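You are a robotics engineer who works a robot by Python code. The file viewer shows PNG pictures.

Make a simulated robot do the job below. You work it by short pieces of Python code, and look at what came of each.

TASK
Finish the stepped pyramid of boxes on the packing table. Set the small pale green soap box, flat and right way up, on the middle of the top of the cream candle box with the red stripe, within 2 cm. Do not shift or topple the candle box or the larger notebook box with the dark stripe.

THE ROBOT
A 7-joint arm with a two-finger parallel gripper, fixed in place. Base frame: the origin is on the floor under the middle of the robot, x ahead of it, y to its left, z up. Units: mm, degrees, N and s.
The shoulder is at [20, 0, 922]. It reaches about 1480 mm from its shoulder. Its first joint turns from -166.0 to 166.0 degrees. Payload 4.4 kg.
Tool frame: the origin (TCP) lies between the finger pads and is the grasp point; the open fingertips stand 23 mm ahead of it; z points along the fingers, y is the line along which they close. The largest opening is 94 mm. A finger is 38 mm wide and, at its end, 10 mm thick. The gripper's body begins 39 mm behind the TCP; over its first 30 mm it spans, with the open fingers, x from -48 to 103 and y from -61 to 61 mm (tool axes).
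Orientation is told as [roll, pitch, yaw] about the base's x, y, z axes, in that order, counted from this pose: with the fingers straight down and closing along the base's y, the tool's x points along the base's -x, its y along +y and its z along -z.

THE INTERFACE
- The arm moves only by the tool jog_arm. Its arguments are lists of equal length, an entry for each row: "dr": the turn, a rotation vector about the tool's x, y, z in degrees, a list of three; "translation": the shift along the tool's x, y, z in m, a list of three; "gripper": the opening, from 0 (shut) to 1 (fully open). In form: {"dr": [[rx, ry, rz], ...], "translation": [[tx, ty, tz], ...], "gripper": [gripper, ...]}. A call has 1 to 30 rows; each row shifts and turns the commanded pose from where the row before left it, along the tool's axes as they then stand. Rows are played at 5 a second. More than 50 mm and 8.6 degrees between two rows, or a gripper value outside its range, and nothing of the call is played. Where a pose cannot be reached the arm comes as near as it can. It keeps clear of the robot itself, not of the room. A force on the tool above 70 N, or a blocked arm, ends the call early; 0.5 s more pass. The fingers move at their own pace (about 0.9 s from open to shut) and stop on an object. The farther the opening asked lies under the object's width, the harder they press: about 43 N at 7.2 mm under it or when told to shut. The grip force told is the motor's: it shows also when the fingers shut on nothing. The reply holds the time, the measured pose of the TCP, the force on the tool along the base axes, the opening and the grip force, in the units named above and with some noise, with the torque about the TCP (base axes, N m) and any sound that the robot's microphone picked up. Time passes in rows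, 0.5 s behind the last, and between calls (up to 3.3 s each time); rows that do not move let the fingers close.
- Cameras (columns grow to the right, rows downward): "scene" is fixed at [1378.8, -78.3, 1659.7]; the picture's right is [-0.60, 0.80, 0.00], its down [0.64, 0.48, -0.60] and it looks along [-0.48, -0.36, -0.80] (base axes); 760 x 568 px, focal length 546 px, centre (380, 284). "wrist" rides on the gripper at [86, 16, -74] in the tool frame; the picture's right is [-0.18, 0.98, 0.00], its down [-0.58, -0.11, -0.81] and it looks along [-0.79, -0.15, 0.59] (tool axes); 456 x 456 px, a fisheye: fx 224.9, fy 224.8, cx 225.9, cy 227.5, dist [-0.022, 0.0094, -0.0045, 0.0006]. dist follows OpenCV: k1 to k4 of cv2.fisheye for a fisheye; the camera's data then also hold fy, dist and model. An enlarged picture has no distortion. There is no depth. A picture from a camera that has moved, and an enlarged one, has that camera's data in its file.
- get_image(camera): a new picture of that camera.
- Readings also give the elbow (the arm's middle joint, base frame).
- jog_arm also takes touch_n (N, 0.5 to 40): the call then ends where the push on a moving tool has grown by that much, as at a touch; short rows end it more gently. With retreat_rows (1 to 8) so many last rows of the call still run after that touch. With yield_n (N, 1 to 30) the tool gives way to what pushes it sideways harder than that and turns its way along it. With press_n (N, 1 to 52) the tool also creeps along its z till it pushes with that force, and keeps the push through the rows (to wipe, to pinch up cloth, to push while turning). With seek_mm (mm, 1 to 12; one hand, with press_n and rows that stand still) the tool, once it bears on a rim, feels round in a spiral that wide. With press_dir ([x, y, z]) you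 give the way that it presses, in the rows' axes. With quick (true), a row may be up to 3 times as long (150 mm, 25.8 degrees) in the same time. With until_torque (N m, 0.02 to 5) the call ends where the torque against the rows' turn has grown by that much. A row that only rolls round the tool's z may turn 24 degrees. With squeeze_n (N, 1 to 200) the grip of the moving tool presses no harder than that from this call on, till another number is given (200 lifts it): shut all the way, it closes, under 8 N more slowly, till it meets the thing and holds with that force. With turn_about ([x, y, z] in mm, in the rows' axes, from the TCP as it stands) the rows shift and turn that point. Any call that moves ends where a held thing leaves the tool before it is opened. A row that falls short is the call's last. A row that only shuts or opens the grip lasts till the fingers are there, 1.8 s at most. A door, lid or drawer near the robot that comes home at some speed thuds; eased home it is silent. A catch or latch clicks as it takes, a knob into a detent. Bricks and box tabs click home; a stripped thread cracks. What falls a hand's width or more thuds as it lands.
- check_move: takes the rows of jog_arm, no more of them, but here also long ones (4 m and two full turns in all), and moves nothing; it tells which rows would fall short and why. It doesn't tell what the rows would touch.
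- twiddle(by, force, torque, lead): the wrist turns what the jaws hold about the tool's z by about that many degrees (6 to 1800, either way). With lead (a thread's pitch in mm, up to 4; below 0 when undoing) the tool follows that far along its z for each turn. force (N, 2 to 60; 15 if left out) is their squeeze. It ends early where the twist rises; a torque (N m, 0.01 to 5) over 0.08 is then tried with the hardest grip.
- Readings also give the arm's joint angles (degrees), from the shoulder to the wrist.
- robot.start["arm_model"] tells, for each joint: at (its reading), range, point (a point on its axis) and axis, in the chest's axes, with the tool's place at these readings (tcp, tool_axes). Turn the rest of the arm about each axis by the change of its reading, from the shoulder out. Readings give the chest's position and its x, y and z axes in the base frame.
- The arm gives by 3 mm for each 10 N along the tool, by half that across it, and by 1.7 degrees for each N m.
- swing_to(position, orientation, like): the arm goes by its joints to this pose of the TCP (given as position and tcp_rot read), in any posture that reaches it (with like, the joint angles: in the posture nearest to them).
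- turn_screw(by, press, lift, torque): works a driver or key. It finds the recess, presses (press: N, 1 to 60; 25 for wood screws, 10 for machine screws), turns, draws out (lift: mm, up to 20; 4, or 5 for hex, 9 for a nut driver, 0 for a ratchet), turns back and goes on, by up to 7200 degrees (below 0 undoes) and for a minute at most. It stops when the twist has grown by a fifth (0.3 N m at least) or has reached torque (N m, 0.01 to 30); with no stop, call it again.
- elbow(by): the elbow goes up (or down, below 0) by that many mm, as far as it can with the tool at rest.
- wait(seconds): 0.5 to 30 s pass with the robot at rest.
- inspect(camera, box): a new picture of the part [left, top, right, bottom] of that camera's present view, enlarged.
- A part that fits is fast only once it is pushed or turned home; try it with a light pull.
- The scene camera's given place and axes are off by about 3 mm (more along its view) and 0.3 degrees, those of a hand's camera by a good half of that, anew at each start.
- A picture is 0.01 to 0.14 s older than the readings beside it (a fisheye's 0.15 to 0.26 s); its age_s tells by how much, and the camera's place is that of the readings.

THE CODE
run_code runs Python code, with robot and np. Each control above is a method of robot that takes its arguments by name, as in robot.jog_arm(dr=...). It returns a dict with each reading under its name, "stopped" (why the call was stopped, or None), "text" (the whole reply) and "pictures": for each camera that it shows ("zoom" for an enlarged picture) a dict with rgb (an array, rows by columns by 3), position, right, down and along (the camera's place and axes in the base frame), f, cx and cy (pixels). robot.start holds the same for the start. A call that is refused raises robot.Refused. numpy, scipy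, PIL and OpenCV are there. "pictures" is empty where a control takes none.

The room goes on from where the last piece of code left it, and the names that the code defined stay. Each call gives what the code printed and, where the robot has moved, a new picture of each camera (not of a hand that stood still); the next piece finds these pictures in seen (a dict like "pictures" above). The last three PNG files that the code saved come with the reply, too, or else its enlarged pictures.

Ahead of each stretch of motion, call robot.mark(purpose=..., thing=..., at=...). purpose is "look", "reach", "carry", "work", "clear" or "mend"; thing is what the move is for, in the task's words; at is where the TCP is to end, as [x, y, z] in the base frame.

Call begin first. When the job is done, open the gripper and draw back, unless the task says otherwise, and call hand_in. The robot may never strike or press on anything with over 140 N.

Request:
begin()

```text
The code runs in /workdir/runs/start0.
t: 0.0
position: [594.0, -634.8, 1097.2]
tcp_rot: [0.0, 0.0, 0.0]
wrist_force: [0.1, 0.7, -0.4]
ft_torque: [0.05, 0.01, 0.01]
grip_width: 94.2
grasp_force: 0.0
joint angles: [47.9, 15.1, 11.7, 91.7, 0.0, 61.5, -47.9]
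elbow: [210.1, -212.6, 1530.8]
chest position: [0.7, -0.6, 922.9]
chest axes: [[1.0, -0.0002, 0.0], [0.0002, 1.0, 0.0], [0.0, 0.0, 1.0]]
at 0 s; pictures: scene, wrist
```

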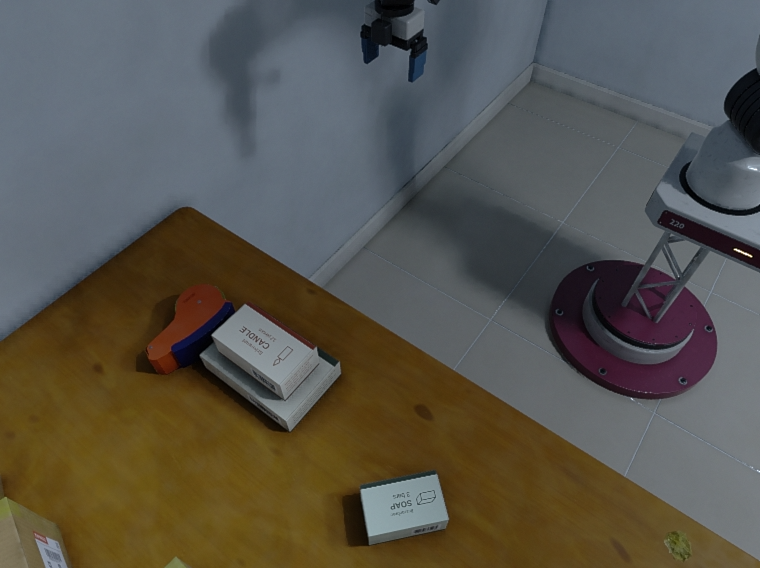

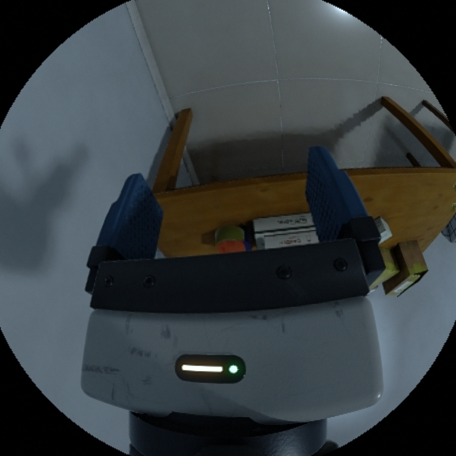

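```python
print(robot.start.keys())
for k,v in robot.start['pictures'].items():
    print(k,{a:b for a,b in v.items() if a!='rgb'})
print(robot.start['arm_model'])
z1=robot.inspect(camera='scene',box=[340,450,470,560])
z2=robot.inspect(camera='scene',box=[185,285,355,440])
z3=robot.inspect(camera='wrist',box=[190,170,400,290])
for z in (z1,z2,z3):
    print({a:(b if a!='rgb' else b.shape) for a,b in z['pictures']['zoom'].items()})
```

```text
dict_keys(['stopped', 'text', 't', 'position', 'tcp_rot', 'wrist_force', 'ft_torque', 'grip_width', 'grasp_force', 'joint angles', 'elbow', 'chest position', 'chest axes', 'pictures', 'arm_model'])
scene {'position': array([1378.8,  -78.3, 1659.7]), 'right': array([-0.5959,  0.8031,  0.    ]), 'down': array([ 0.6407,  0.4754, -0.6028]), 'along': array([-0.4841, -0.3592, -0.7979]), 'f': 546.2, 'cx': 380.0, 'cy': 284.0, 'age_s': 0.087}
wrist {'position': array([ 506.7, -617.5, 1171.7]), 'right': array([ 0.1849,  0.9827, -0.0016]), 'down': array([ 0.5815, -0.1081,  0.8064]), 'along': array([ 0.7923, -0.1501, -0.5914]), 'f': 224.9, 'cx': 225.9, 'cy': 227.5, 'fy': 224.8, 'dist': array([-0.022 ,  0.0094, -0.0045,  0.0006]), 'model': 'fisheye', 'age_s': 0.173}
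{'at': [47.87, 15.09, 11.68, 91.74, 0.0, 61.48, -47.86], 'range': [[-164.0, 164.0], [-84.0, 118.0], [-26.0, 95.0], [2.0, 147.0], [-164.0, 164.0], [-115.0, 115.0], [-172.0, 172.0]], 'point': [[20.0, 0.0, -221.9], [20.0, 0.0, 0.0], [79.0, -65.3, 326.3], [210.5, -210.6, 606.1], [343.8, -358.1, 553.7], [593.9, -634.6, 351.1], [593.9, -634.6, 281.1]], 'axis': [[0.0, 0.0, -1.0], [0.7417, 0.6708, 0.0], [0.7417, 0.6708, 0.0], [0.7417, 0.6708, 0.0], [0.5894, -0.6517, -0.4774], [0.7417, 0.6708, -0.0001], [0.0, -0.0001, -1.0]], 'slides': [False, False, False, False, False, False, False], 'tcp': [593.9, -634.6, 174.1], 'tool_axes': [[-1.0, 0.0001, 0.0], [0.0001, 1.0, -0.0001], [0.0, -0.0001, -1.0]]}
{'position': array([1378.8,  -78.3, 1659.7]), 'right': array([-0.5959,  0.8031,  0.    ]), 'down': array([ 0.6407,  0.4754, -0.6028]), 'along': array([-0.4841, -0.3592, -0.7979]), 'f': 2820.4, 'cx': 250.9, 'cy': -857.2, 'age_s': 0.087, 'rgb': (568, 760, 3)}
{'position': array([1378.8,  -78.3, 1659.7]), 'right': array([-0.5959,  0.8031,  0.    ]), 'down': array([ 0.6407,  0.4754, -0.6028]), 'along': array([-0.4841, -0.3592, -0.7979]), 'f': 2001.6, 'cx': 783.1, 'cy': -3.7, 'age_s': 0.087, 'rgb': (568, 760, 3)}
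{'position': array([ 506.7, -617.5, 1171.7]), 'right': array([ 0.1849,  0.9827, -0.0016]), 'down': array([ 0.5815, -0.1081,  0.8064]), 'along': array([ 0.7923, -0.1501, -0.5914]), 'f': 380.1, 'cx': 62.8, 'cy': 221.7, 'age_s': 0.173, 'rgb': (456, 456, 3)}
at 0 s; pictures: 002_zoom.png, 003_zoom.png, 004_zoom.png
```

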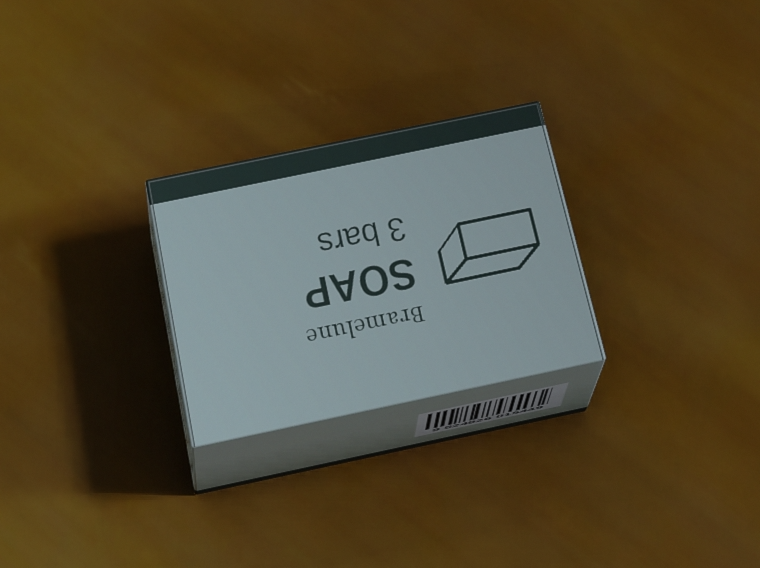

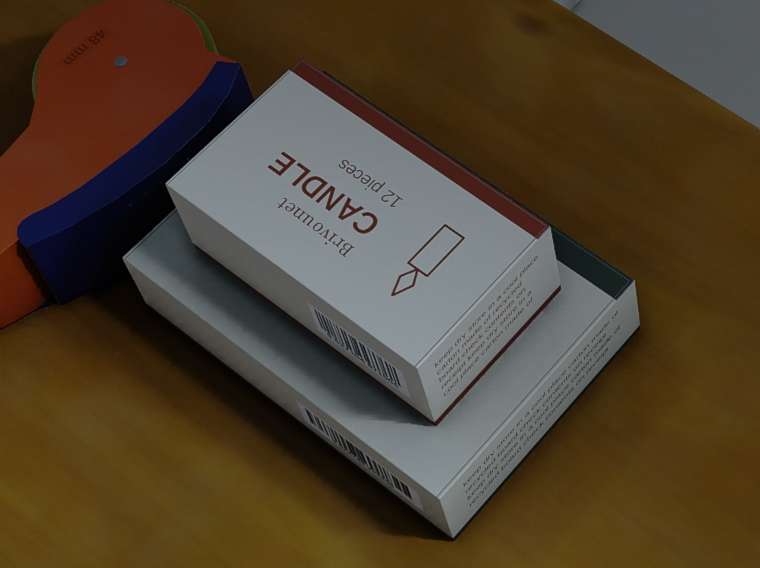

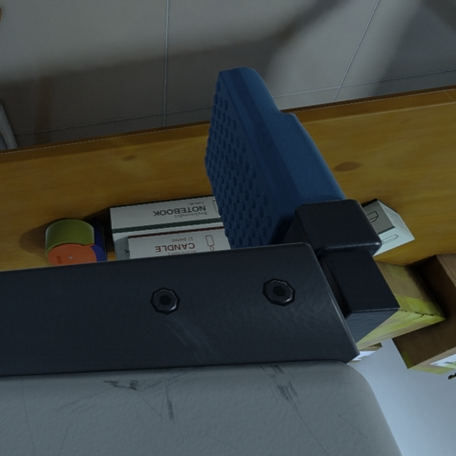

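```python
S1=z1['pictures']['zoom'];S2=z2['pictures']['zoom']
z4=robot.inspect(camera='wrist',box=[245,195,325,275]);W1=z4['pictures']['zoom']
z5=robot.inspect(camera='wrist',box=[350,195,420,265]);W2=z5['pictures']['zoom']
z6=robot.inspect(camera='wrist',box=[140,130,300,290]);W3=z6['pictures']['zoom']
for W in (W1,W2,W3): print({a:(b if a!='rgb' else b.shape) for a,b in W.items()})
```

```text
{'position': array([ 506.7, -617.5, 1171.7]), 'right': array([ 0.1849,  0.9827, -0.0016]), 'down': array([ 0.5815, -0.1081,  0.8064]), 'along': array([ 0.7923, -0.1501, -0.5914]), 'f': 1150.1, 'cx': -98.4, 'cy': 185.2, 'age_s': 0.173, 'rgb': (456, 456, 3)}
{'position': array([ 506.7, -617.5, 1171.7]), 'right': array([ 0.1849,  0.9827, -0.0016]), 'down': array([ 0.5815, -0.1081,  0.8064]), 'along': array([ 0.7923, -0.1501, -0.5914]), 'f': 767.1, 'cx': -476.0, 'cy': 215.6, 'age_s': 0.173, 'rgb': (456, 456, 3)}
{'position': array([ 506.7, -617.5, 1171.7]), 'right': array([ 0.1849,  0.9827, -0.0016]), 'down': array([ 0.5815, -0.1081,  0.8064]), 'along': array([ 0.7923, -0.1501, -0.5914]), 'f': 567.4, 'cx': 246.5, 'cy': 282.1, 'age_s': 0.173, 'rgb': (456, 456, 3)}
at 0 s; pictures: 005_zoom.png, 006_zoom.png, 007_zoom.png
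```

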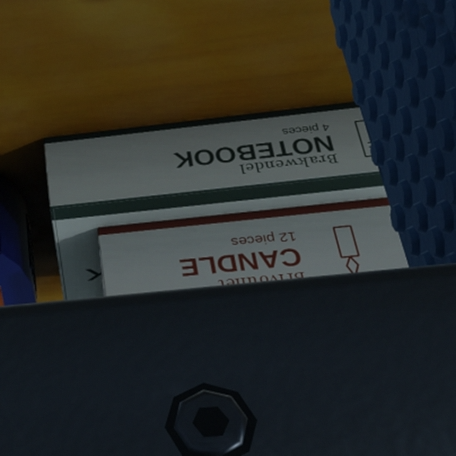

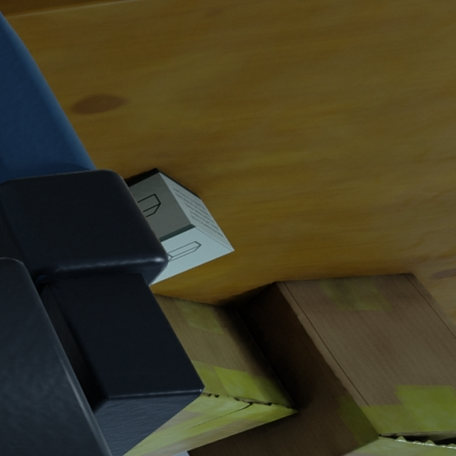

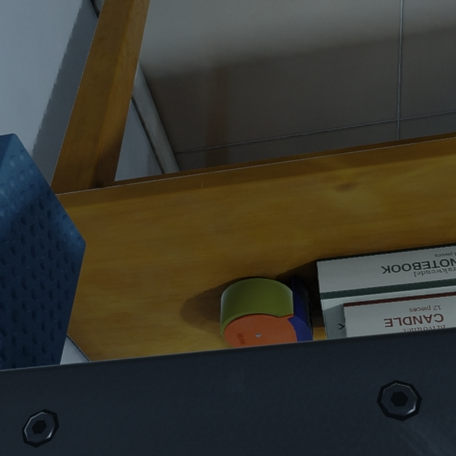

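```python
def ray(P,uv):
    d=P['along']+P['right']*(uv[0]-P['cx'])/P['f']+P['down']*(uv[1]-P['cy'])/P['f']
    return np.array(P['position'],float),d/np.linalg.norm(d)
def tri(*obs):
    A=np.zeros((3,3));b=np.zeros(3);rs=[]
    for P,uv in obs:
        o,d=ray(P,uv);M=np.eye(3)-np.outer(d,d);A+=M;b+=M@o;rs.append((o,M))
    x=np.linalg.solve(A,b)
    return x.round(1),[round(float(np.linalg.norm(M@(x-o))),1) for o,M in rs]
def onz(P,uv,z):
    o,d=ray(P,uv);return o+d*(z-o[2])/d[2]
def proj(P,X):
    v=np.array(X)-P['position'];a=v@P['along']
    return np.array([P['cx']+P['f']*(v@P['right'])/a,P['cy']+P['f']*(v@P['down'])/a])
print('B',tri((S1,(540,101)),(W2,(194,226))))
print('C',tri((S1,(606,358)),(W2,(234,250))))
print('Cb',tri((S1,(586,410)),(W2,(200,197))))
print('rivet',tri((S2,(120,62)),(W3,(258,335))))
S0=robot.start['pictures']['scene']
print('knot',tri((S0,(423,411)),(W2,(99,103))))
from scipy.optimize import least_squares
def corners(p):
    cx,cy,yaw,L,W,zb,zt=p
    u=np.array([np.cos(np.radians(yaw)),np.sin(np.radians(yaw)),0]);v=np.array([-u[1],u[0],0])
    return lambda a,b,t: np.array([cx,cy,zt if t else zb])+a*u*L/2+b*v*W/2
for z in (780,800,820):
    pts=[onz(S1,uv,z) for uv in [(147,180),(540,101),(606,358),(192,447)]]
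    print(z,np.round(pts,1),[np.linalg.norm(pts[i]-pts[(i+1)%4]).round(1) for i in range(4)])
```

```text
B (array([1102.5, -177.4,  810.7]), [1.8, 1.8])
C (array([1152.1, -122.8,  808.2]), [2.0, 2.0])
Cb (array([1152.7, -122.3,  751. ]), [1.6, 1.6])
rivet (array([1102.4, -714.5,  808.9]), [1.6, 1.6])
knot (array([1008.5, -258.9,  749.4]), [0.8, 0.8])
780 [[1183.3 -262.9  780. ]
 [1091.5 -179.5  780. ]
 [1143.3 -122.6  780. ]
 [1235.5 -205.9  780. ]] [np.float64(124.1), np.float64(77.0), np.float64(124.2), np.float64(77.3)]
800 [[1187.8 -258.7  800. ]
 [1098.  -177.2  800. ]
 [1148.7 -121.6  800. ]
 [1238.8 -203.   800. ]] [np.float64(121.3), np.float64(75.3), np.float64(121.4), np.float64(75.5)]
820 [[1192.2 -254.5  820. ]
 [1104.5 -174.9  820. ]
 [1154.1 -120.6  820. ]
 [1242.  -200.1  820. ]] [np.float64(118.4), np.float64(73.5), np.float64(118.6), np.float64(73.8)]
at 0 s; pictures: none, as the robot has not moved
```

```python
def fit(obs,p0,zb=None):
    def res(p):
        c=corners(p);r=[]
        for P,k,uv in obs: r+=list((proj(P,c(*k))-uv)/P['f']*1000)
        if zb is not None: r.append((p[5]-zb)*3)
        return r
    s=least_squares(res,p0);return s.x,np.round(s.fun,1)
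# soap: u along long axis toward icon end (approx -x,+y), v = left of u
soap_obs=[(S1,(-1,1,1),(147,180)),(S1,(1,1,1),(540,101)),(S1,(1,-1,1),(606,358)),(S1,(-1,-1,1),(192,447)),(S1,(1,-1,0),(586,410)),(S1,(-1,-1,0),(195,494))]
ps,r=fit(soap_obs+[(W2,(1,1,1),(194,226)),(W2,(1,-1,1),(234,250)),(W2,(1,1,0),(157,168))],[1170,-190,138,120,75,750,809]);print(ps.round(1),r)
ps,r=fit(soap_obs,[1170,-190,138,120,75,750,809],750);print(ps.round(1),r)
nb_obs=[(S2,(1,1,1),(635,279)),(S2,(1,-1,1),(440,500)),(S2,(-1,-1,1),(123,257)),(S2,(1,1,0),(640,327)),(S2,(1,-1,0),(454,541)),(S2,(-1,-1,0),(146,304))]
pn,r=fit(nb_obs+[(W1,(-1,1,0),(45,138)),(W1,(-1,1,1),(51,207))],[1100,-550,90,200,130,750,790]);print(pn.round(1),r)
pn,r=fit(nb_obs,[1100,-550,90,200,130,750,790],750);print(pn.round(1),r)
c_obs=[(S2,(-1,1,1),(302,61)),(S2,(1,1,1),(551,225)),(S2,(1,-1,1),(415,367)),(S2,(-1,-1,1),(166,184)),(S2,(1,1,0),(561,291)),(S2,(1,-1,0),(436,426)),(S2,(-1,-1,0),(195,247))]
pc,r=fit(c_obs+[(W1,(-1,1,0),(98,228))],[1100,-550,90,150,90,790,850]);print(pc.round(1),r)
pc,r=fit(c_obs,[1100,-550,90,150,90,790,850],pn[6]);print(pc.round(1),r)
z7=robot.inspect(camera='scene',box=[0,350,400,568])
```

```text
[1171.6 -189.9  138.1  117.5   74.1  749.4  809.1] [-0.5  0.7 -3.5  0.6 -3.1 -0.1  0.2 -0.3 -2.9 -0.3  0.3 -0.2  0.1 -2.4
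  3.6  0.8  1.5 -0.8]
[1170.9 -188.8  137.8  119.9   74.5  750.   810.3] [-0.3  0.  -0.1  0.   0.1  0.1  0.  -0.2  0.1  0.   0.2 -0.  -0. ]
[1109.1 -526.4   90.3  211.9  139.1  750.5  799.6] [-0.5  0.3  0.6 -0.7 -2.  -0.4 -0.1  0.   0.7 -0.3 -0.7  0.1  0.5 -0.2
  0.8 -0.7]
[1108.4 -526.    90.   210.5  140.2  750.   798.3] [ 0.   0.5 -0.1 -0.3 -0.6  0.1  0.3 -0.2 -0.1 -0.2  0.4  0.2  0. ]
[1108.8 -526.6   90.2  160.6   89.   800.   857.7] [-1.5 -1.  -1.   1.1  1.4  0.7 -0.8 -0.1 -0.4 -1.5 -0.  -0.5 -0.9 -0.6
  1.9 -1.5]
[1108.5 -526.2   90.   159.3   89.4  798.3  858. ] [-0.  -1.1 -0.9  0.7  0.8  0.5  0.1 -0.1 -0.2 -0.8 -0.3  0.3  0.5  0.5
  0. ]
at 0 s; pictures: 008_zoom.png
```

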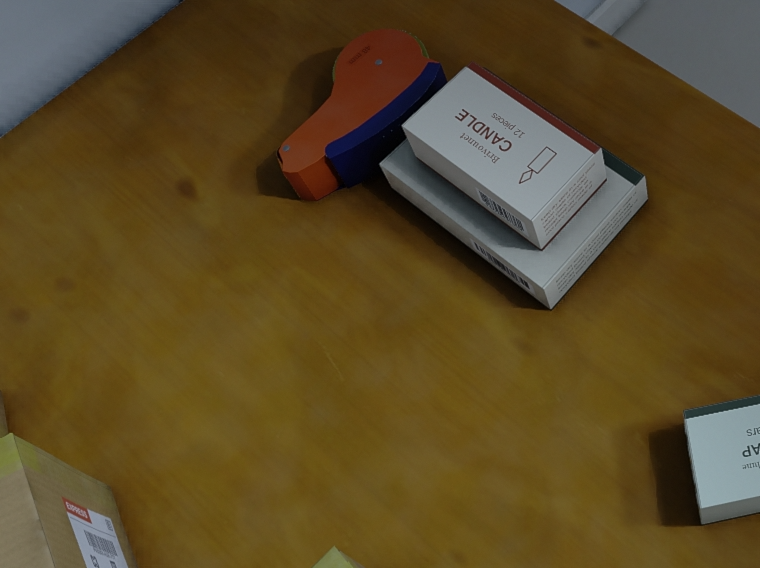

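```python
from scipy.spatial.transform import Rotation as Rot, Slerp
from scipy.interpolate import BPoly
for uv in [(228,303),(274,283),(413,274),(155,295)]: print(onz(W2,uv,750).round())
R0=np.diag([-1.,1,-1])
def Rof(rpy): return Rot.from_euler('xyz',rpy,degrees=True).as_matrix()@R0
def rows(p0,Ra,poses,grip):
    dr=[];tr=[];p=np.array(p0,float);R=Ra
    for q,Q in poses:
        tr.append((R.T@(q-p)/1000).tolist());dr.append(Rot.from_matrix(R.T@Q).as_rotvec(degrees=True).tolist());p,R=q,Q
    g=[grip]*len(dr) if np.isscalar(grip) else list(grip)
    return dict(dr=dr,translation=tr,gripper=g)
def prof(n,ramp=3):
    v=np.array([min(1,(i+0.7)/ramp,(n-i-0.3)/ramp) for i in range(n)]);return np.cumsum(v)/v.sum()
def curve(ctrl,Ra,Rb,n,rot=(0,1),ramp=3):
    c=np.array(ctrl,float);B=BPoly(c[:,None,:],[0,1]);t=np.linspace(0,1,1000);P=B(t)
    L=np.r_[0,np.cumsum(np.linalg.norm(np.diff(P,axis=0),axis=1))];sl=Slerp([0,1],Rot.from_matrix([Ra,Rb]));out=[]
    for s in prof(n,ramp):
        q=B(np.interp(s*L[-1],L,t));k=np.clip((s-rot[0])/(rot[1]-rot[0]),0,1)
        out.append((q,sl(k).as_matrix()))
    return out
def stats(r): return len(r['dr']),np.linalg.norm(r['translation'],axis=1).max()*1000,np.linalg.norm(r['dr'],axis=1).max()
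p0=np.array(robot.start['position']);Ra=Rof(robot.start['tcp_rot'])
Rg=Rof([0,0,-42.1]);Rp=Rof([0,0,-90])
pre=np.array([1171,-189,885.])
r1=rows(p0,Ra,curve([p0,[1171,-189,1040],pre],Ra,Rg,21,rot=(0,0.9)),1.0);print(stats(r1))
print(robot.check_move(**r1)['text'])
rr=rows(p0,Ra,[(pre,Rg),(np.array([1171,-189,786.]),Rg),(np.array([1171,-189,940.]),Rg),(np.array([1108,-526,940.]),Rp),(np.array([1108,-526,894.]),Rp),(np.array([1108,-526,1030.]),Rp)],1.0)
print(robot.check_move(**rr)['text'])
```

```text
[1372.    5.  750.]
[1334.   30.  750.]
[1340.  160.  750.]
[1339.  -82.  750.]
(21, np.float64(43.01488502258278), np.float64(2.5422705314009777))
every row is in reach
every row is in reach
at 0 s; pictures: scene, wrist
```

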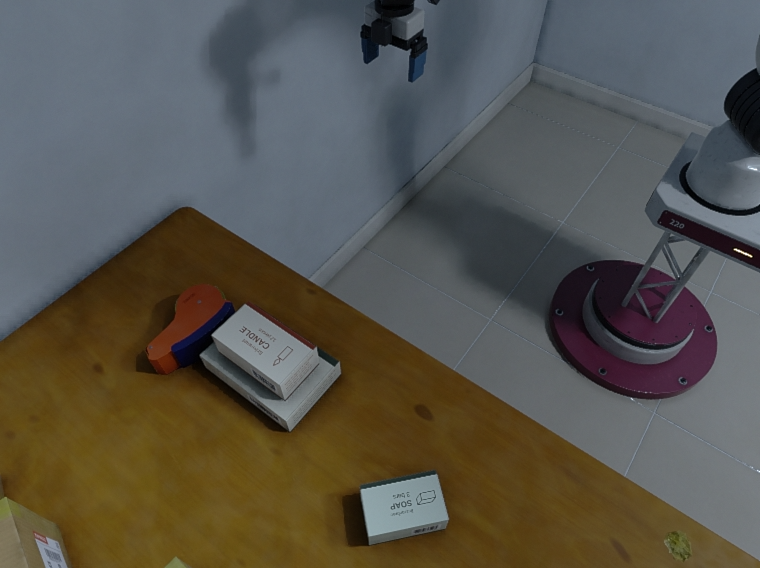

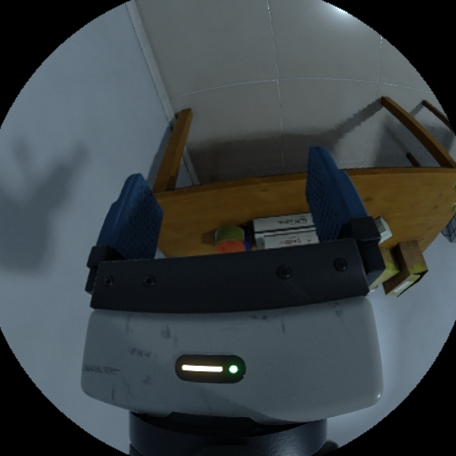

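```python
robot.mark(purpose='reach',thing='small pale green soap box',at=[1171,-189,786])
a=robot.jog_arm(**r1);print(a['text'])
```

```text
t: 4.7
position: [1172.1, -187.4, 884.4]
tcp_rot: [0.2, 0.2, -42.4]
wrist_force: [-0.2, -1.0, -0.1]
ft_torque: [-0.01, -0.01, 0.01]
grip_width: 94.2
grasp_force: 0.1
joint angles: [9.3, 50.6, 8.4, 54.7, 0.3, 66.2, 32.8]
elbow: [588.0, -92.4, 1266.6]
joints allow a turn about the tool's z of: [140.0, -200.0]
chest position: [0.7, -0.6, 922.9]
chest axes: [[1.0, 0.0001, 0.0], [-0.0001, 1.0, 0.0], [0.0, 0.0, 1.0]]
at 5 s; pictures: scene, wrist
```

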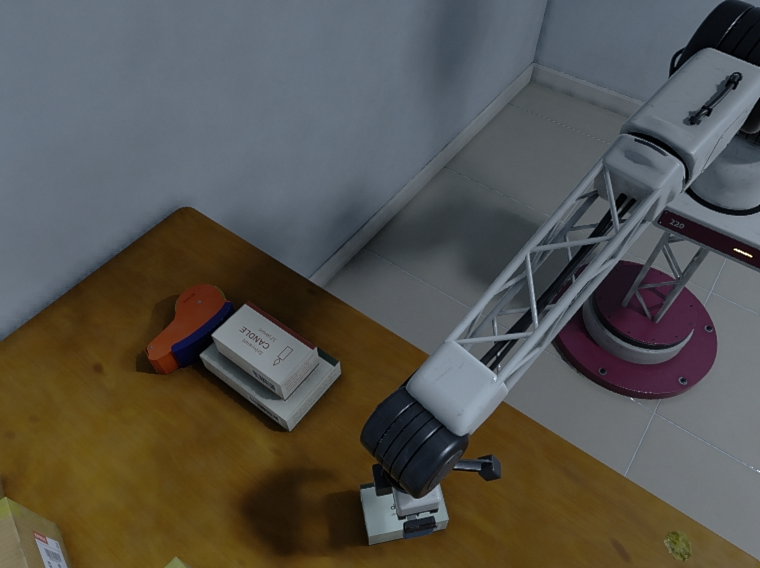

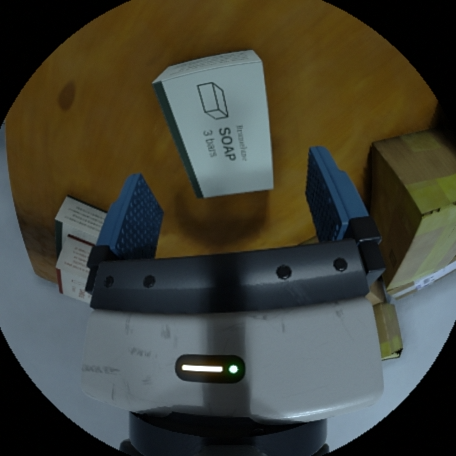

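```python
zz=robot.inspect(camera='wrist',box=[130,40,300,210]);W4=zz['pictures']['zoom'];print({a_:(b if a_!='rgb' else b.shape) for a_,b in W4.items()})
c=corners(ps)
for k in [(1,1,1),(1,-1,1),(-1,-1,1),(-1,1,1),(1,1,0),(1,-1,0)]: print(k,proj(W4,c(*k)).round(1))
print(zz['text'])
```

```text
{'position': array([1119.3, -117.6,  960.6]), 'right': array([0.7974, 0.6034, 0.0021]), 'down': array([ 0.3569, -0.4744,  0.8047]), 'along': array([ 0.4866, -0.6409, -0.5937]), 'f': 389.9, 'cx': 260.2, 'cy': 486.4, 'age_s': 0.204, 'rgb': (456, 456, 3)}
(1, 1, 1) [ 95.6 157.5]
(1, -1, 1) [345.3  93.6]
(-1, -1, 1) [348.1 413.1]
(-1, 1, 1) [209.5 432.1]
(1, 1, 0) [133.6 111.1]
(1, -1, 0) [323.6  59.6]
1.73 times; it has an f, cx and cy of its own
at 5 s; pictures: 014_zoom.png
```

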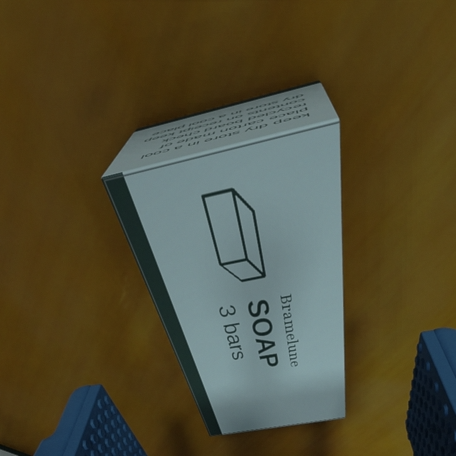

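```python
w_obs=[(W4,(1,1,1),(102,177)),(W4,(1,-1,1),(340,119)),(W4,(-1,-1,1),(345.5,417.5)),(W4,(-1,1,1),(210,436)),(W4,(1,1,0),(134,130)),(W4,(1,-1,0),(320,81))]
p_,r=fit(w_obs,ps,750);print(p_.round(1),r)
p2,r=fit(w_obs+soap_obs,ps);print(p2.round(1),r)
d={k:(P,uv) for P,k,uv in soap_obs}
for P,k,uv in w_obs:
    if k in d: print(k,tri((P,uv),d[k]))
```

```text
[1174.  -193.8  137.8  120.4   75.   750.   807.2] [-1.7  0.8 -1.3 -1.9 -1.3  0.3 -0.5 -0.1  2.9  0.7  2.3  0.7  0. ]
[1172.1 -191.   137.8  116.1   72.5  757.3  812.7] [-1.8  1.1 -0.4 -2.5 -0.4 -0.1 -0.2 -0.2  3.1  0.4  2.7 -0.2 -0.9 -0.4
 -4.8  0.2 -5.3 -2.  -0.9 -3.2 -4.6 -3.3 -0.8 -4.1]
(1, 1, 1) (array([1105.8, -174.4,  823.4]), [0.2, 0.2])
(1, -1, 1) (array([1152.9, -123. ,  815.8]), [2.2, 2.2])
(-1, -1, 1) (array([1240.3, -202.3,  812.2]), [1.1, 1.1])
(-1, 1, 1) (array([1190.6, -256. ,  813.4]), [0.2, 0.2])
(1, -1, 0) (array([1153.2, -123.1,  756.6]), [2.4, 2.4])
at 5 s; pictures: none, as the robot has not moved
```

```python
g=np.array([1173.3,-192.8,787.])
p=np.array(a['position']);R=Rof(a['tcp_rot'])
poses=curve([p,[g[0],g[1],850],g],R,Rg,7,rot=(0,0.5),ramp=2.5)
r2=rows(p,R,poses,1.0);print(stats(r2))
robot.mark(purpose='reach',thing='small pale green soap box',at=g.tolist())
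r2=rows(p,R,poses+[poses[-1]]*3,[1.0]*8+[0,0])
a=robot.jog_arm(**r2,squeeze_n=20);print(a['text'])
```

```text
(7, np.float64(19.846980799763383), np.float64(0.16770902291360557))
t: 8.0
position: [1171.9, -194.1, 787.8]
tcp_rot: [-0.2, -0.3, -41.7]
wrist_force: [0.2, -1.0, 0.0]
mean force: [-0.05, -0.06, 0.08]
ft_torque: [0.04, -0.15, -0.04]
grip_width: 74.2
grasp_force: 17.4
joint angles: [9.6, 53.8, 10.7, 54.5, -0.3, 60.8, 32.3]
elbow: [611.3, -98.9, 1225.8]
joints allow a turn about the tool's z of: [140.0, -200.0]
chest position: [0.7, -0.6, 922.9]
chest axes: [[1.0, 0.0, 0.0], [0.0, 1.0, 0.0], [0.0, 0.0, 1.0]]
at 8 s; pictures: scene, wrist
```

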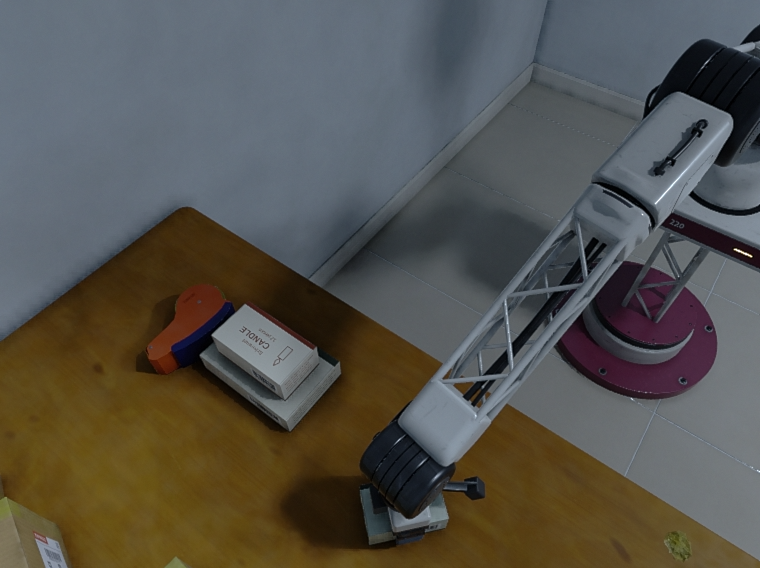

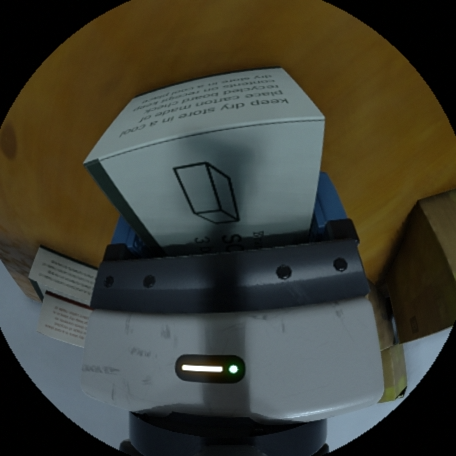

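```python
grasp=a;Wg=seen['wrist']
p=np.array(a['position']);R=Rof(a['tcp_rot'])
Rp=Rof([-0.2,0.0,-89.6])
tgt=np.array([1110,-529,925.])
poses=curve([p,[p[0],p[1],1000],[tgt[0],tgt[1]+15,1010],tgt],R,Rp,18,rot=(0.1,0.88),ramp=4)
for q,Q in poses: print(q.round())
r3=rows(p,R,poses,0.0);print(stats(r3))
assert all(q[2]>920 for q,Q in poses if q[1]<-330)
robot.mark(purpose='carry',thing='small pale green soap box',at=[1110,-529,896])
a=robot.jog_arm(**r3);print(a['text'])
```

```text
[1172. -194.  793.]
[1172. -195.  807.]
[1171. -198.  828.]
[1169. -207.  857.]
[1166. -222.  885.]
[1163. -243.  909.]
[1158. -267.  929.]
[1153. -294.  946.]
[1147. -323.  958.]
[1142. -353.  967.]
[1136. -384.  973.]
[1130. -415.  975.]
[1124. -447.  973.]
[1118. -478.  967.]
[1114. -505.  956.]
[1111. -521.  942.]
[1110. -528.  930.]
[1110. -529.  925.]
(18, np.float64(32.02221827200625), np.float64(4.2646798507785135))
t: 10.1
position: [1162.5, -264.9, 921.9]
tcp_rot: [-0.2, 0.0, -56.8]
wrist_force: [0.8, 0.6, -0.7]
ft_torque: [-0.02, 0.01, 0.03]
grip_width: 58.4
grasp_force: 0.0
joint angles: [13.0, 50.1, 7.9, 53.1, -0.2, 69.1, 43.9]
elbow: [575.9, -131.0, 1280.9]
joints allow a turn about the tool's z of: [120.0, -210.0]
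chest position: [0.7, -0.6, 922.9]
chest axes: [[1.0, -0.0001, 0.0], [0.0001, 1.0, 0.0], [0.0, 0.0, 1.0]]
stopped in row 7: the held thing left the tool; the commanded pose is now the measured one
at 10 s; pictures: scene, wrist
```

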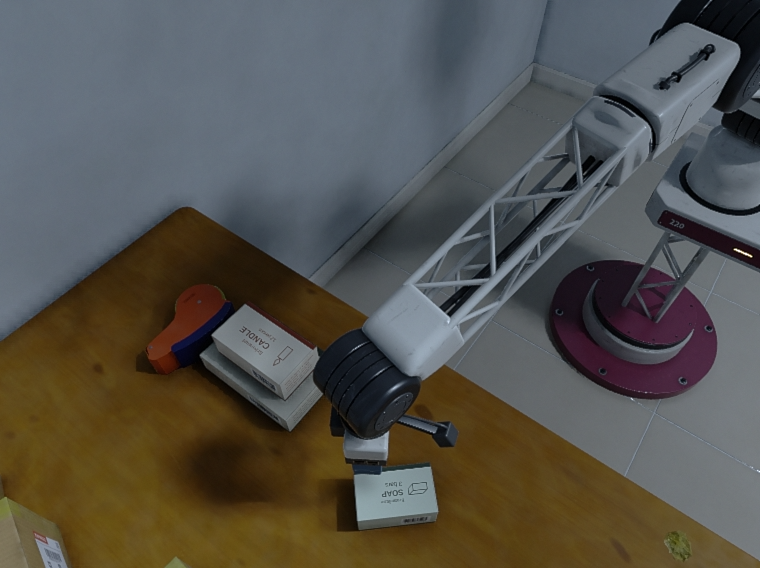

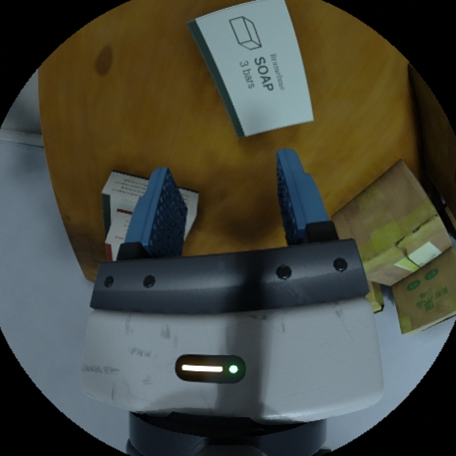

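```python
z=robot.inspect(camera='scene',box=[335,440,465,545]);S3=z['pictures']['zoom']
z=robot.inspect(camera='wrist',box=[170,0,330,160]);W5=z['pictures']['zoom']
for W in (S3,W5): print({a_:(b if a_!='rgb' else b.shape) for a_,b in W.items()})
```

```text
{'position': array([1378.8,  -78.3, 1659.7]), 'right': array([-0.5959,  0.8031,  0.    ]), 'down': array([ 0.6407,  0.4754, -0.6028]), 'along': array([-0.4841, -0.3592, -0.7979]), 'f': 2954.7, 'cx': 271.8, 'cy': -843.9, 'age_s': 0.101, 'rgb': (568, 760, 3)}
{'position': array([1127.7, -183. ,  998. ]), 'right': array([ 0.9231,  0.3845, -0.0041]), 'down': array([ 0.2306, -0.545 ,  0.8061]), 'along': array([ 0.3077, -0.7451, -0.5917]), 'f': 177.3, 'cx': 75.5, 'cy': 380.1, 'age_s': 0.203, 'rgb': (456, 456, 3)}
at 12 s; pictures: 019_zoom.png, 020_zoom.png
```

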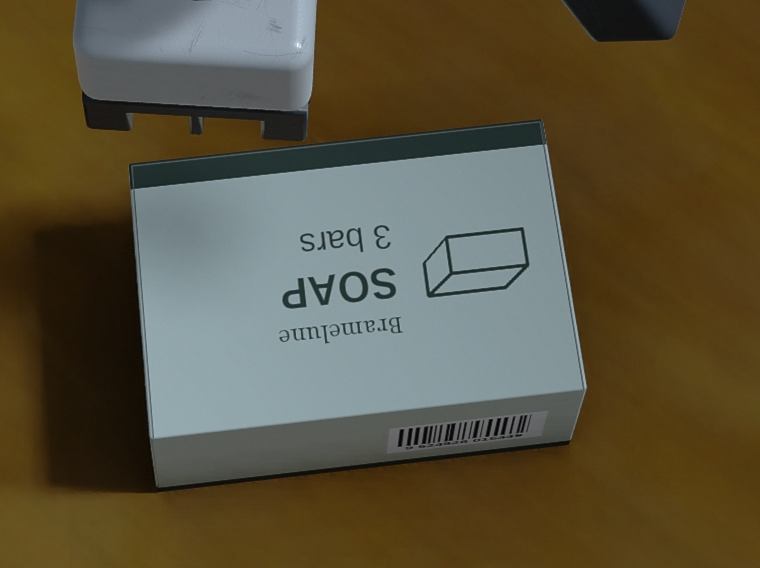

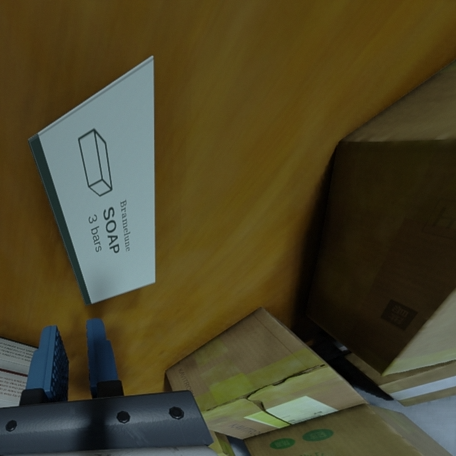

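```python
o3=[(S3,(-1,1,1),(130,164)),(S3,(1,1,1),(543,120)),(S3,(1,-1,1),(587,388)),(S3,(-1,-1,1),(151,438)),(S3,(1,-1,0),(570,444)),(S3,(-1,-1,0),(157,491))]
ps3,r=fit(o3,ps,750);print(ps3.round(1),r)
wp=np.array([onz(W5,uv,808) for uv in [(28,139),(154,55),(155.5,283),(86,305)]]);print(wp.round(1),wp.mean(0).round(1))
u=(wp[0]+wp[1]-wp[2]-wp[3]);print(np.degrees(np.arctan2(u[1],u[0])),[np.linalg.norm(wp[i]-wp[(i+1)%4]).round(1) for i in range(4)])
print(z.keys())
```

```text
[1164.9 -208.6  132.7  120.    74.5  750.   809.6] [-0.2  0.1  0.1 -0.1  0.   0.1 -0.1 -0.1 -0.1 -0.1  0.2 -0.   0. ]
[[1099.2 -195.1  808. ]
 [1154.6 -144.1  808. ]
 [1237.5 -233.1  808. ]
 [1181.6 -283.   808. ]] [1168.2 -213.8  808. ]
133.02106967357093 [np.float64(75.3), np.float64(121.6), np.float64(74.9), np.float64(120.6)]
dict_keys(['stopped', 'text', '0.79 times; it has an f, cx and cy of its own', 'pictures'])
at 12 s; pictures: none, as the robot has not moved
```

```python
g=np.array([1167.8,-213.3,781.]);Rg=Rof([0,0,-47.1])
p=np.array(a['position']);R=Rof(a['tcp_rot'])
poses=curve([p,[g[0],g[1]+4,915],[g[0],g[1],900],[g[0],g[1],880],g],R,Rg,15,rot=(0,0.5),ramp=3)
for q,Q in poses: print(q.round(1))
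assert poses[6][0][2]>850
r4=rows(p,R,poses+[poses[-1]]*3,[1.0]*16+[0,0]);print(stats(r4))
robot.mark(purpose='mend',thing='small pale green soap box',at=g.tolist())
a=robot.jog_arm(**r4,squeeze_n=200);print(a['text'])
cmd=poses[-1]
```

```text
[1162.8 -261.7  921.5]
[1163.6 -253.8  920.3]
[1164.8 -241.6  917.5]
[1166.1 -228.6  912.3]
[1167.1 -218.9  902.5]
[1167.5 -214.9  889.1]
[1167.7 -213.7  875.1]
[1167.8 -213.4  861.1]
[1167.8 -213.3  847. ]
[1167.8 -213.3  833. ]
[1167.8 -213.3  818.9]
[1167.8 -213.3  804.9]
[1167.8 -213.3  792.2]
[1167.8 -213.3  784.3]
[1167.8 -213.3  781. ]
(18, np.float64(14.04475720086016), np.float64(1.5648478565520298))
t: 16.6
position: [1165.6, -211.5, 781.5]
tcp_rot: [0.0, -0.3, -47.1]
wrist_force: [-0.5, 0.1, 0.6]
mean force: [-0.32, -0.13, 0.06]
ft_torque: [0.13, 0.23, -0.01]
grip_width: 73.5
grasp_force: 42.7
joint angles: [10.5, 53.3, 11.8, 54.4, -0.2, 60.4, 36.7]
elbow: [607.3, -112.6, 1222.3]
joints allow a turn about the tool's z of: [130.0, -210.0]
chest position: [0.7, -0.6, 922.9]
chest axes: [[1.0, 0.0, 0.0], [0.0, 1.0, 0.0], [0.0, 0.0, 1.0]]
at 17 s; pictures: scene, wrist
```

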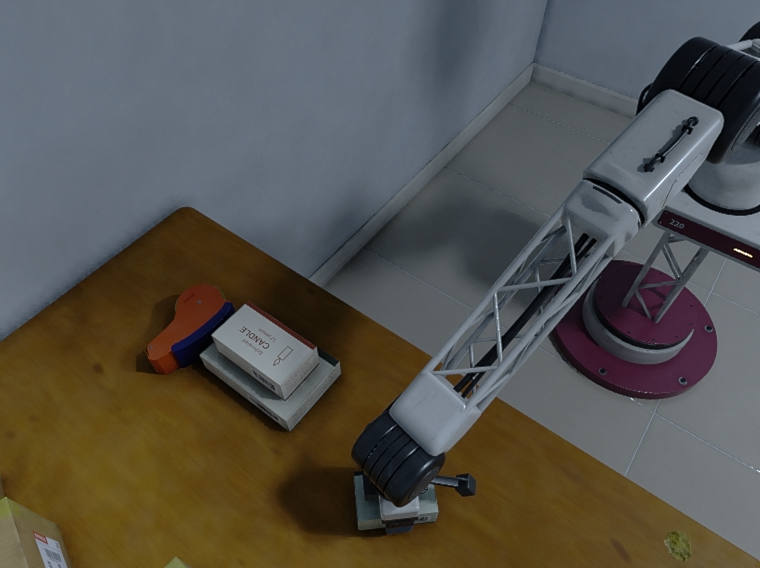

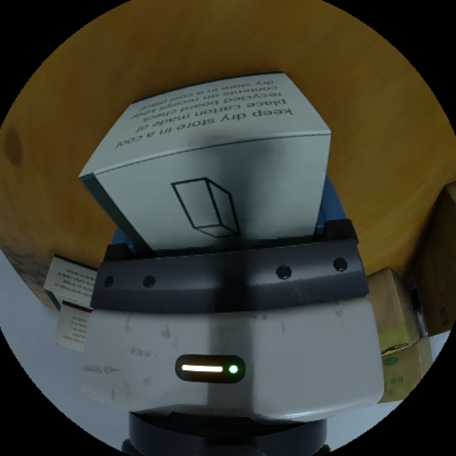

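```python
grasp=a;Wg=seen['wrist']
p=np.array(a['position']);R=Rof(a['tcp_rot'])
poses=curve([p,p+[0,0,20]],R,R,4,ramp=2)
robot.mark(purpose='carry',thing='small pale green soap box',at=[1110,-529,890])
a=robot.jog_arm(**rows(p,R,poses,0.0));print(a['text'])
Wl=robot.get_image(camera='wrist')['pictures']['wrist']
from PIL import Image
Image.fromarray(np.hstack([Wg['rgb'][50:280,60:360],Wl['rgb'][50:280,60:360]])).resize((1500,575),Image.LANCZOS).save('cmp.png')
```

```text
t: 17.8
position: [1165.4, -213.1, 801.5]
tcp_rot: [0.0, -0.2, -47.1]
wrist_force: [0.2, -1.0, -2.2]
ft_torque: [0.0, -0.01, -0.01]
grip_width: 73.5
grasp_force: 42.8
joint angles: [10.5, 52.5, 11.5, 54.5, -0.2, 61.5, 36.6]
elbow: [604.9, -105.4, 1229.5]
joints allow a turn about the tool's z of: [130.0, -200.0]
chest position: [0.7, -0.6, 922.9]
chest axes: [[1.0, 0.0, 0.0], [0.0, 1.0, 0.0], [0.0, 0.0, 1.0]]
at 18 s; pictures: scene, wrist, cmp.png
```

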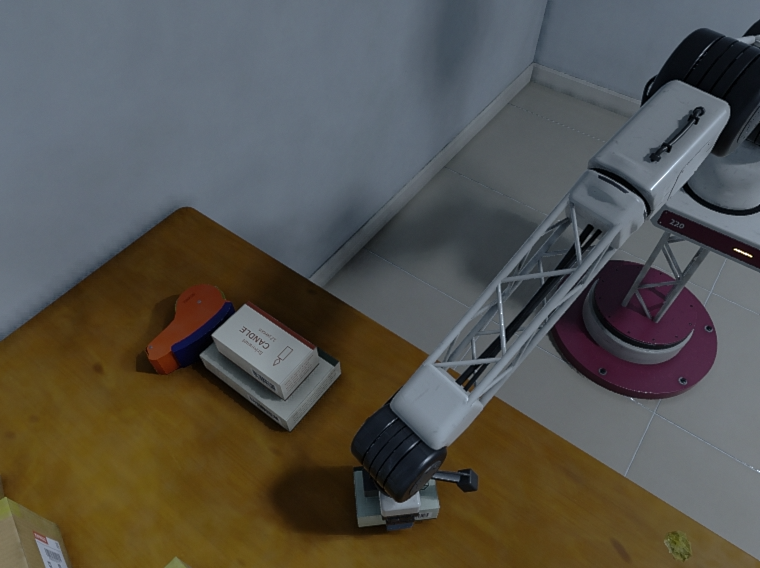

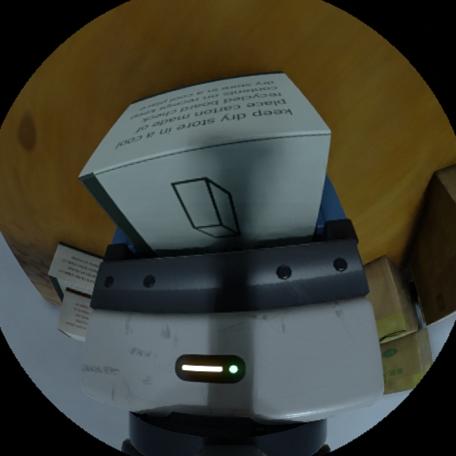

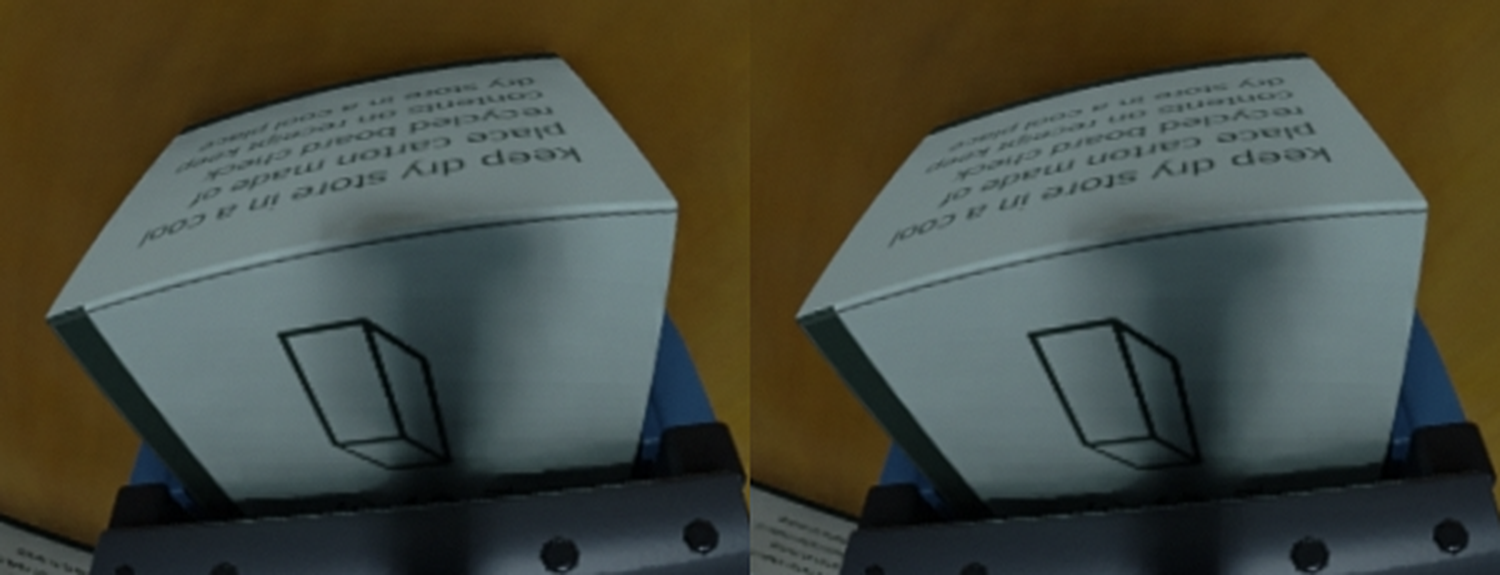

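```python
p=np.array(a['position']);R=Rof(a['tcp_rot'])
Rp=Rof([0,-0.2,-90])
tgt=np.array([1110,-527.5,912.])
poses=curve([p,[p[0],p[1],970],[tgt[0],tgt[1]+20,985],tgt],R,Rp,26,rot=(0.08,0.9),ramp=6)
r5=rows(p,R,poses,0.0);print(stats(r5))
assert all(q[2]>911 for q,Q in poses if q[1]<-345)
robot.mark(purpose='carry',thing='small pale green soap box',at=[1110,-527.5,890])
a=robot.jog_arm(**r5);print(a['text'])
z=robot.inspect(camera='scene',box=[185,265,355,440]);S4=z['pictures']['zoom']
z=robot.inspect(camera='wrist',box=[70,20,350,260]);W6=z['pictures']['zoom']
```

```text
(26, np.float64(20.163367729335064), np.float64(2.5645624103300033))
t: 23.3
position: [1110.3, -527.1, 913.1]
tcp_rot: [-0.2, 0.0, -89.8]
wrist_force: [0.2, 0.8, -4.3]
ft_torque: [0.0, 0.0, 0.05]
grip_width: 73.5
grasp_force: 43.2
joint angles: [25.8, 55.7, 6.5, 44.9, -0.2, 72.9, 64.1]
elbow: [562.9, -260.8, 1228.4]
joints allow a turn about the tool's z of: [100.0, -230.0]
chest position: [0.7, -0.6, 922.9]
chest axes: [[1.0, -0.0001, 0.0], [0.0001, 1.0, 0.0], [0.0, 0.0, 1.0]]
at 23 s; pictures: scene, wrist, 027_zoom.png, 028_zoom.png
```

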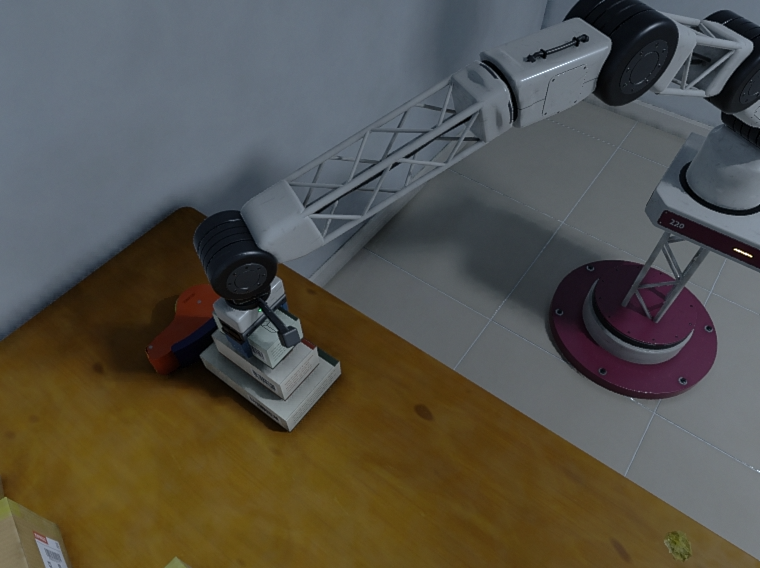

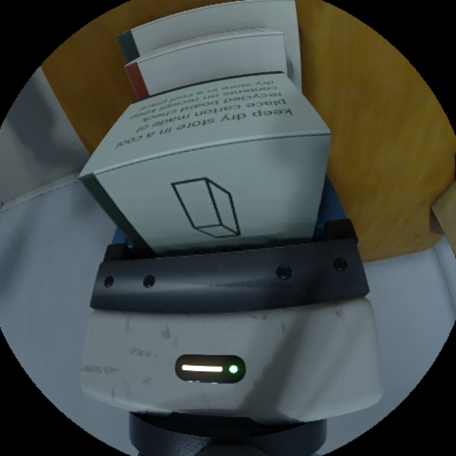

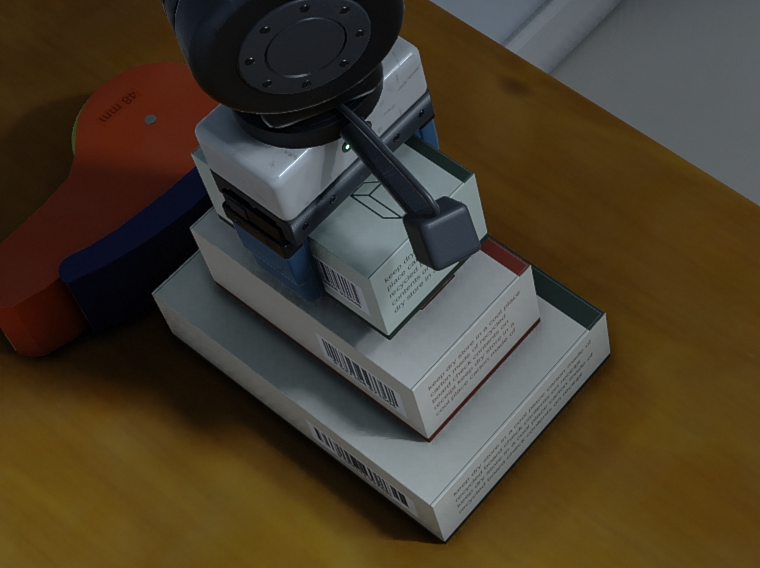

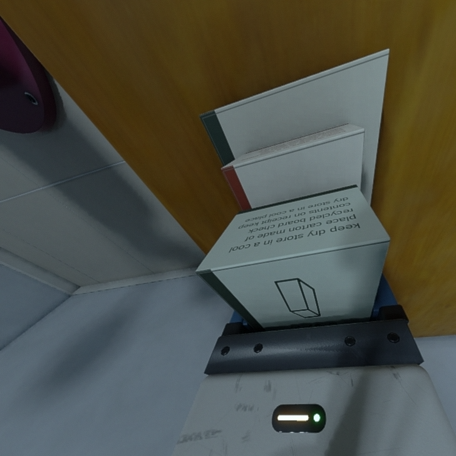

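```python
zt=810+913.1-781.5
pts=np.array([onz(S4,uv,zt) for uv in [(474,173),(369,278),(191,153)]]);print(pts.round(1),'soap centre',((pts[0]+pts[2])/2).round(1),'bottom',onz(S4,(389,338),zt-60).round(1))
pts=np.array([onz(S4,uv,858) for uv in [(530,264),(410,389),(190,228)]]);print(pts.round(1),'candle centre',((pts[0]+pts[2])/2).round(1))
s=np.array([onz(W6,uv,zt) for uv in [(195,272),(390,240)]]);print(s.round(1),s.mean(0)-[0,60,0])
s=np.array([onz(W6,uv,858) for uv in [(221,169),(364,128)]]);print(s.round(1),s.mean(0)-[0,80,0])
s=np.array([onz(W6,uv,798) for uv in [(199,115),(389,48)]]);print(s.round(1),s.mean(0)-[0,105,0])
```

```text
[[1073.4 -463.7  941.6]
 [1146.2 -463.9  941.6]
 [1147.  -582.5  941.6]] soap centre [1110.2 -523.1  941.6] bottom [1145.6 -464.6  881.6]
[[1063.  -447.1  858. ]
 [1153.2 -448.3  858. ]
 [1153.5 -606.   858. ]] candle centre [1108.2 -526.6  858. ]
[[1075.9 -466.3  941.6]
 [1147.  -466.5  941.6]] [1111.42239335 -526.42450581  941.6       ]
[[1065.6 -449.5  858. ]
 [1154.4 -449.2  858. ]] [1109.99133102 -529.33558114  858.        ]
[[1040.8 -424.5  798. ]
 [1179.3 -424.4  798. ]] [1110.046937   -529.42944862  798.        ]
at 23 s; pictures: none, as the robot has not moved
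```

```python
p=np.array(a['position']);R=Rof(a['tcp_rot'])
zs=[909,904,899.5,896,893.5,891.5,890,888.5,887,885.5,884,882.5]
poses=[(np.array([p[0]-1.5*min(1,(i+1)/3),p[1]-3.0*min(1,(i+1)/3),zv]),R) for i,zv in enumerate(zs)]
robot.mark(purpose='carry',thing='small pale green soap box',at=[1108.8,-530,889])
a=robot.jog_arm(**rows(p,R,poses,0.0),touch_n=3.0);print(a['text'])
z=robot.inspect(camera='scene',box=[185,265,355,440]);S5=z['pictures']['zoom']
```

```text
t: 25.4
position: [1108.8, -530.8, 890.4]
tcp_rot: [-0.1, -0.1, -89.8]
wrist_force: [-0.8, 0.0, -2.1]
ft_torque: [0.01, 0.0, 0.04]
grip_width: 73.5
grasp_force: 42.5
joint angles: [25.9, 56.0, 7.2, 45.3, -0.2, 71.5, 63.9]
elbow: [562.1, -263.6, 1217.8]
joints allow a turn about the tool's z of: [100.0, -230.0]
chest position: [0.7, -0.6, 922.9]
chest axes: [[1.0, 0.0, 0.0], [0.0, 1.0, 0.0], [0.0, 0.0, 1.0]]
stopped in row 8: the force on the tool changed by as much as was asked; the commanded pose now lies on the row's line, as far along as the tool got
at 25 s; pictures: scene, wrist, 031_zoom.png
```

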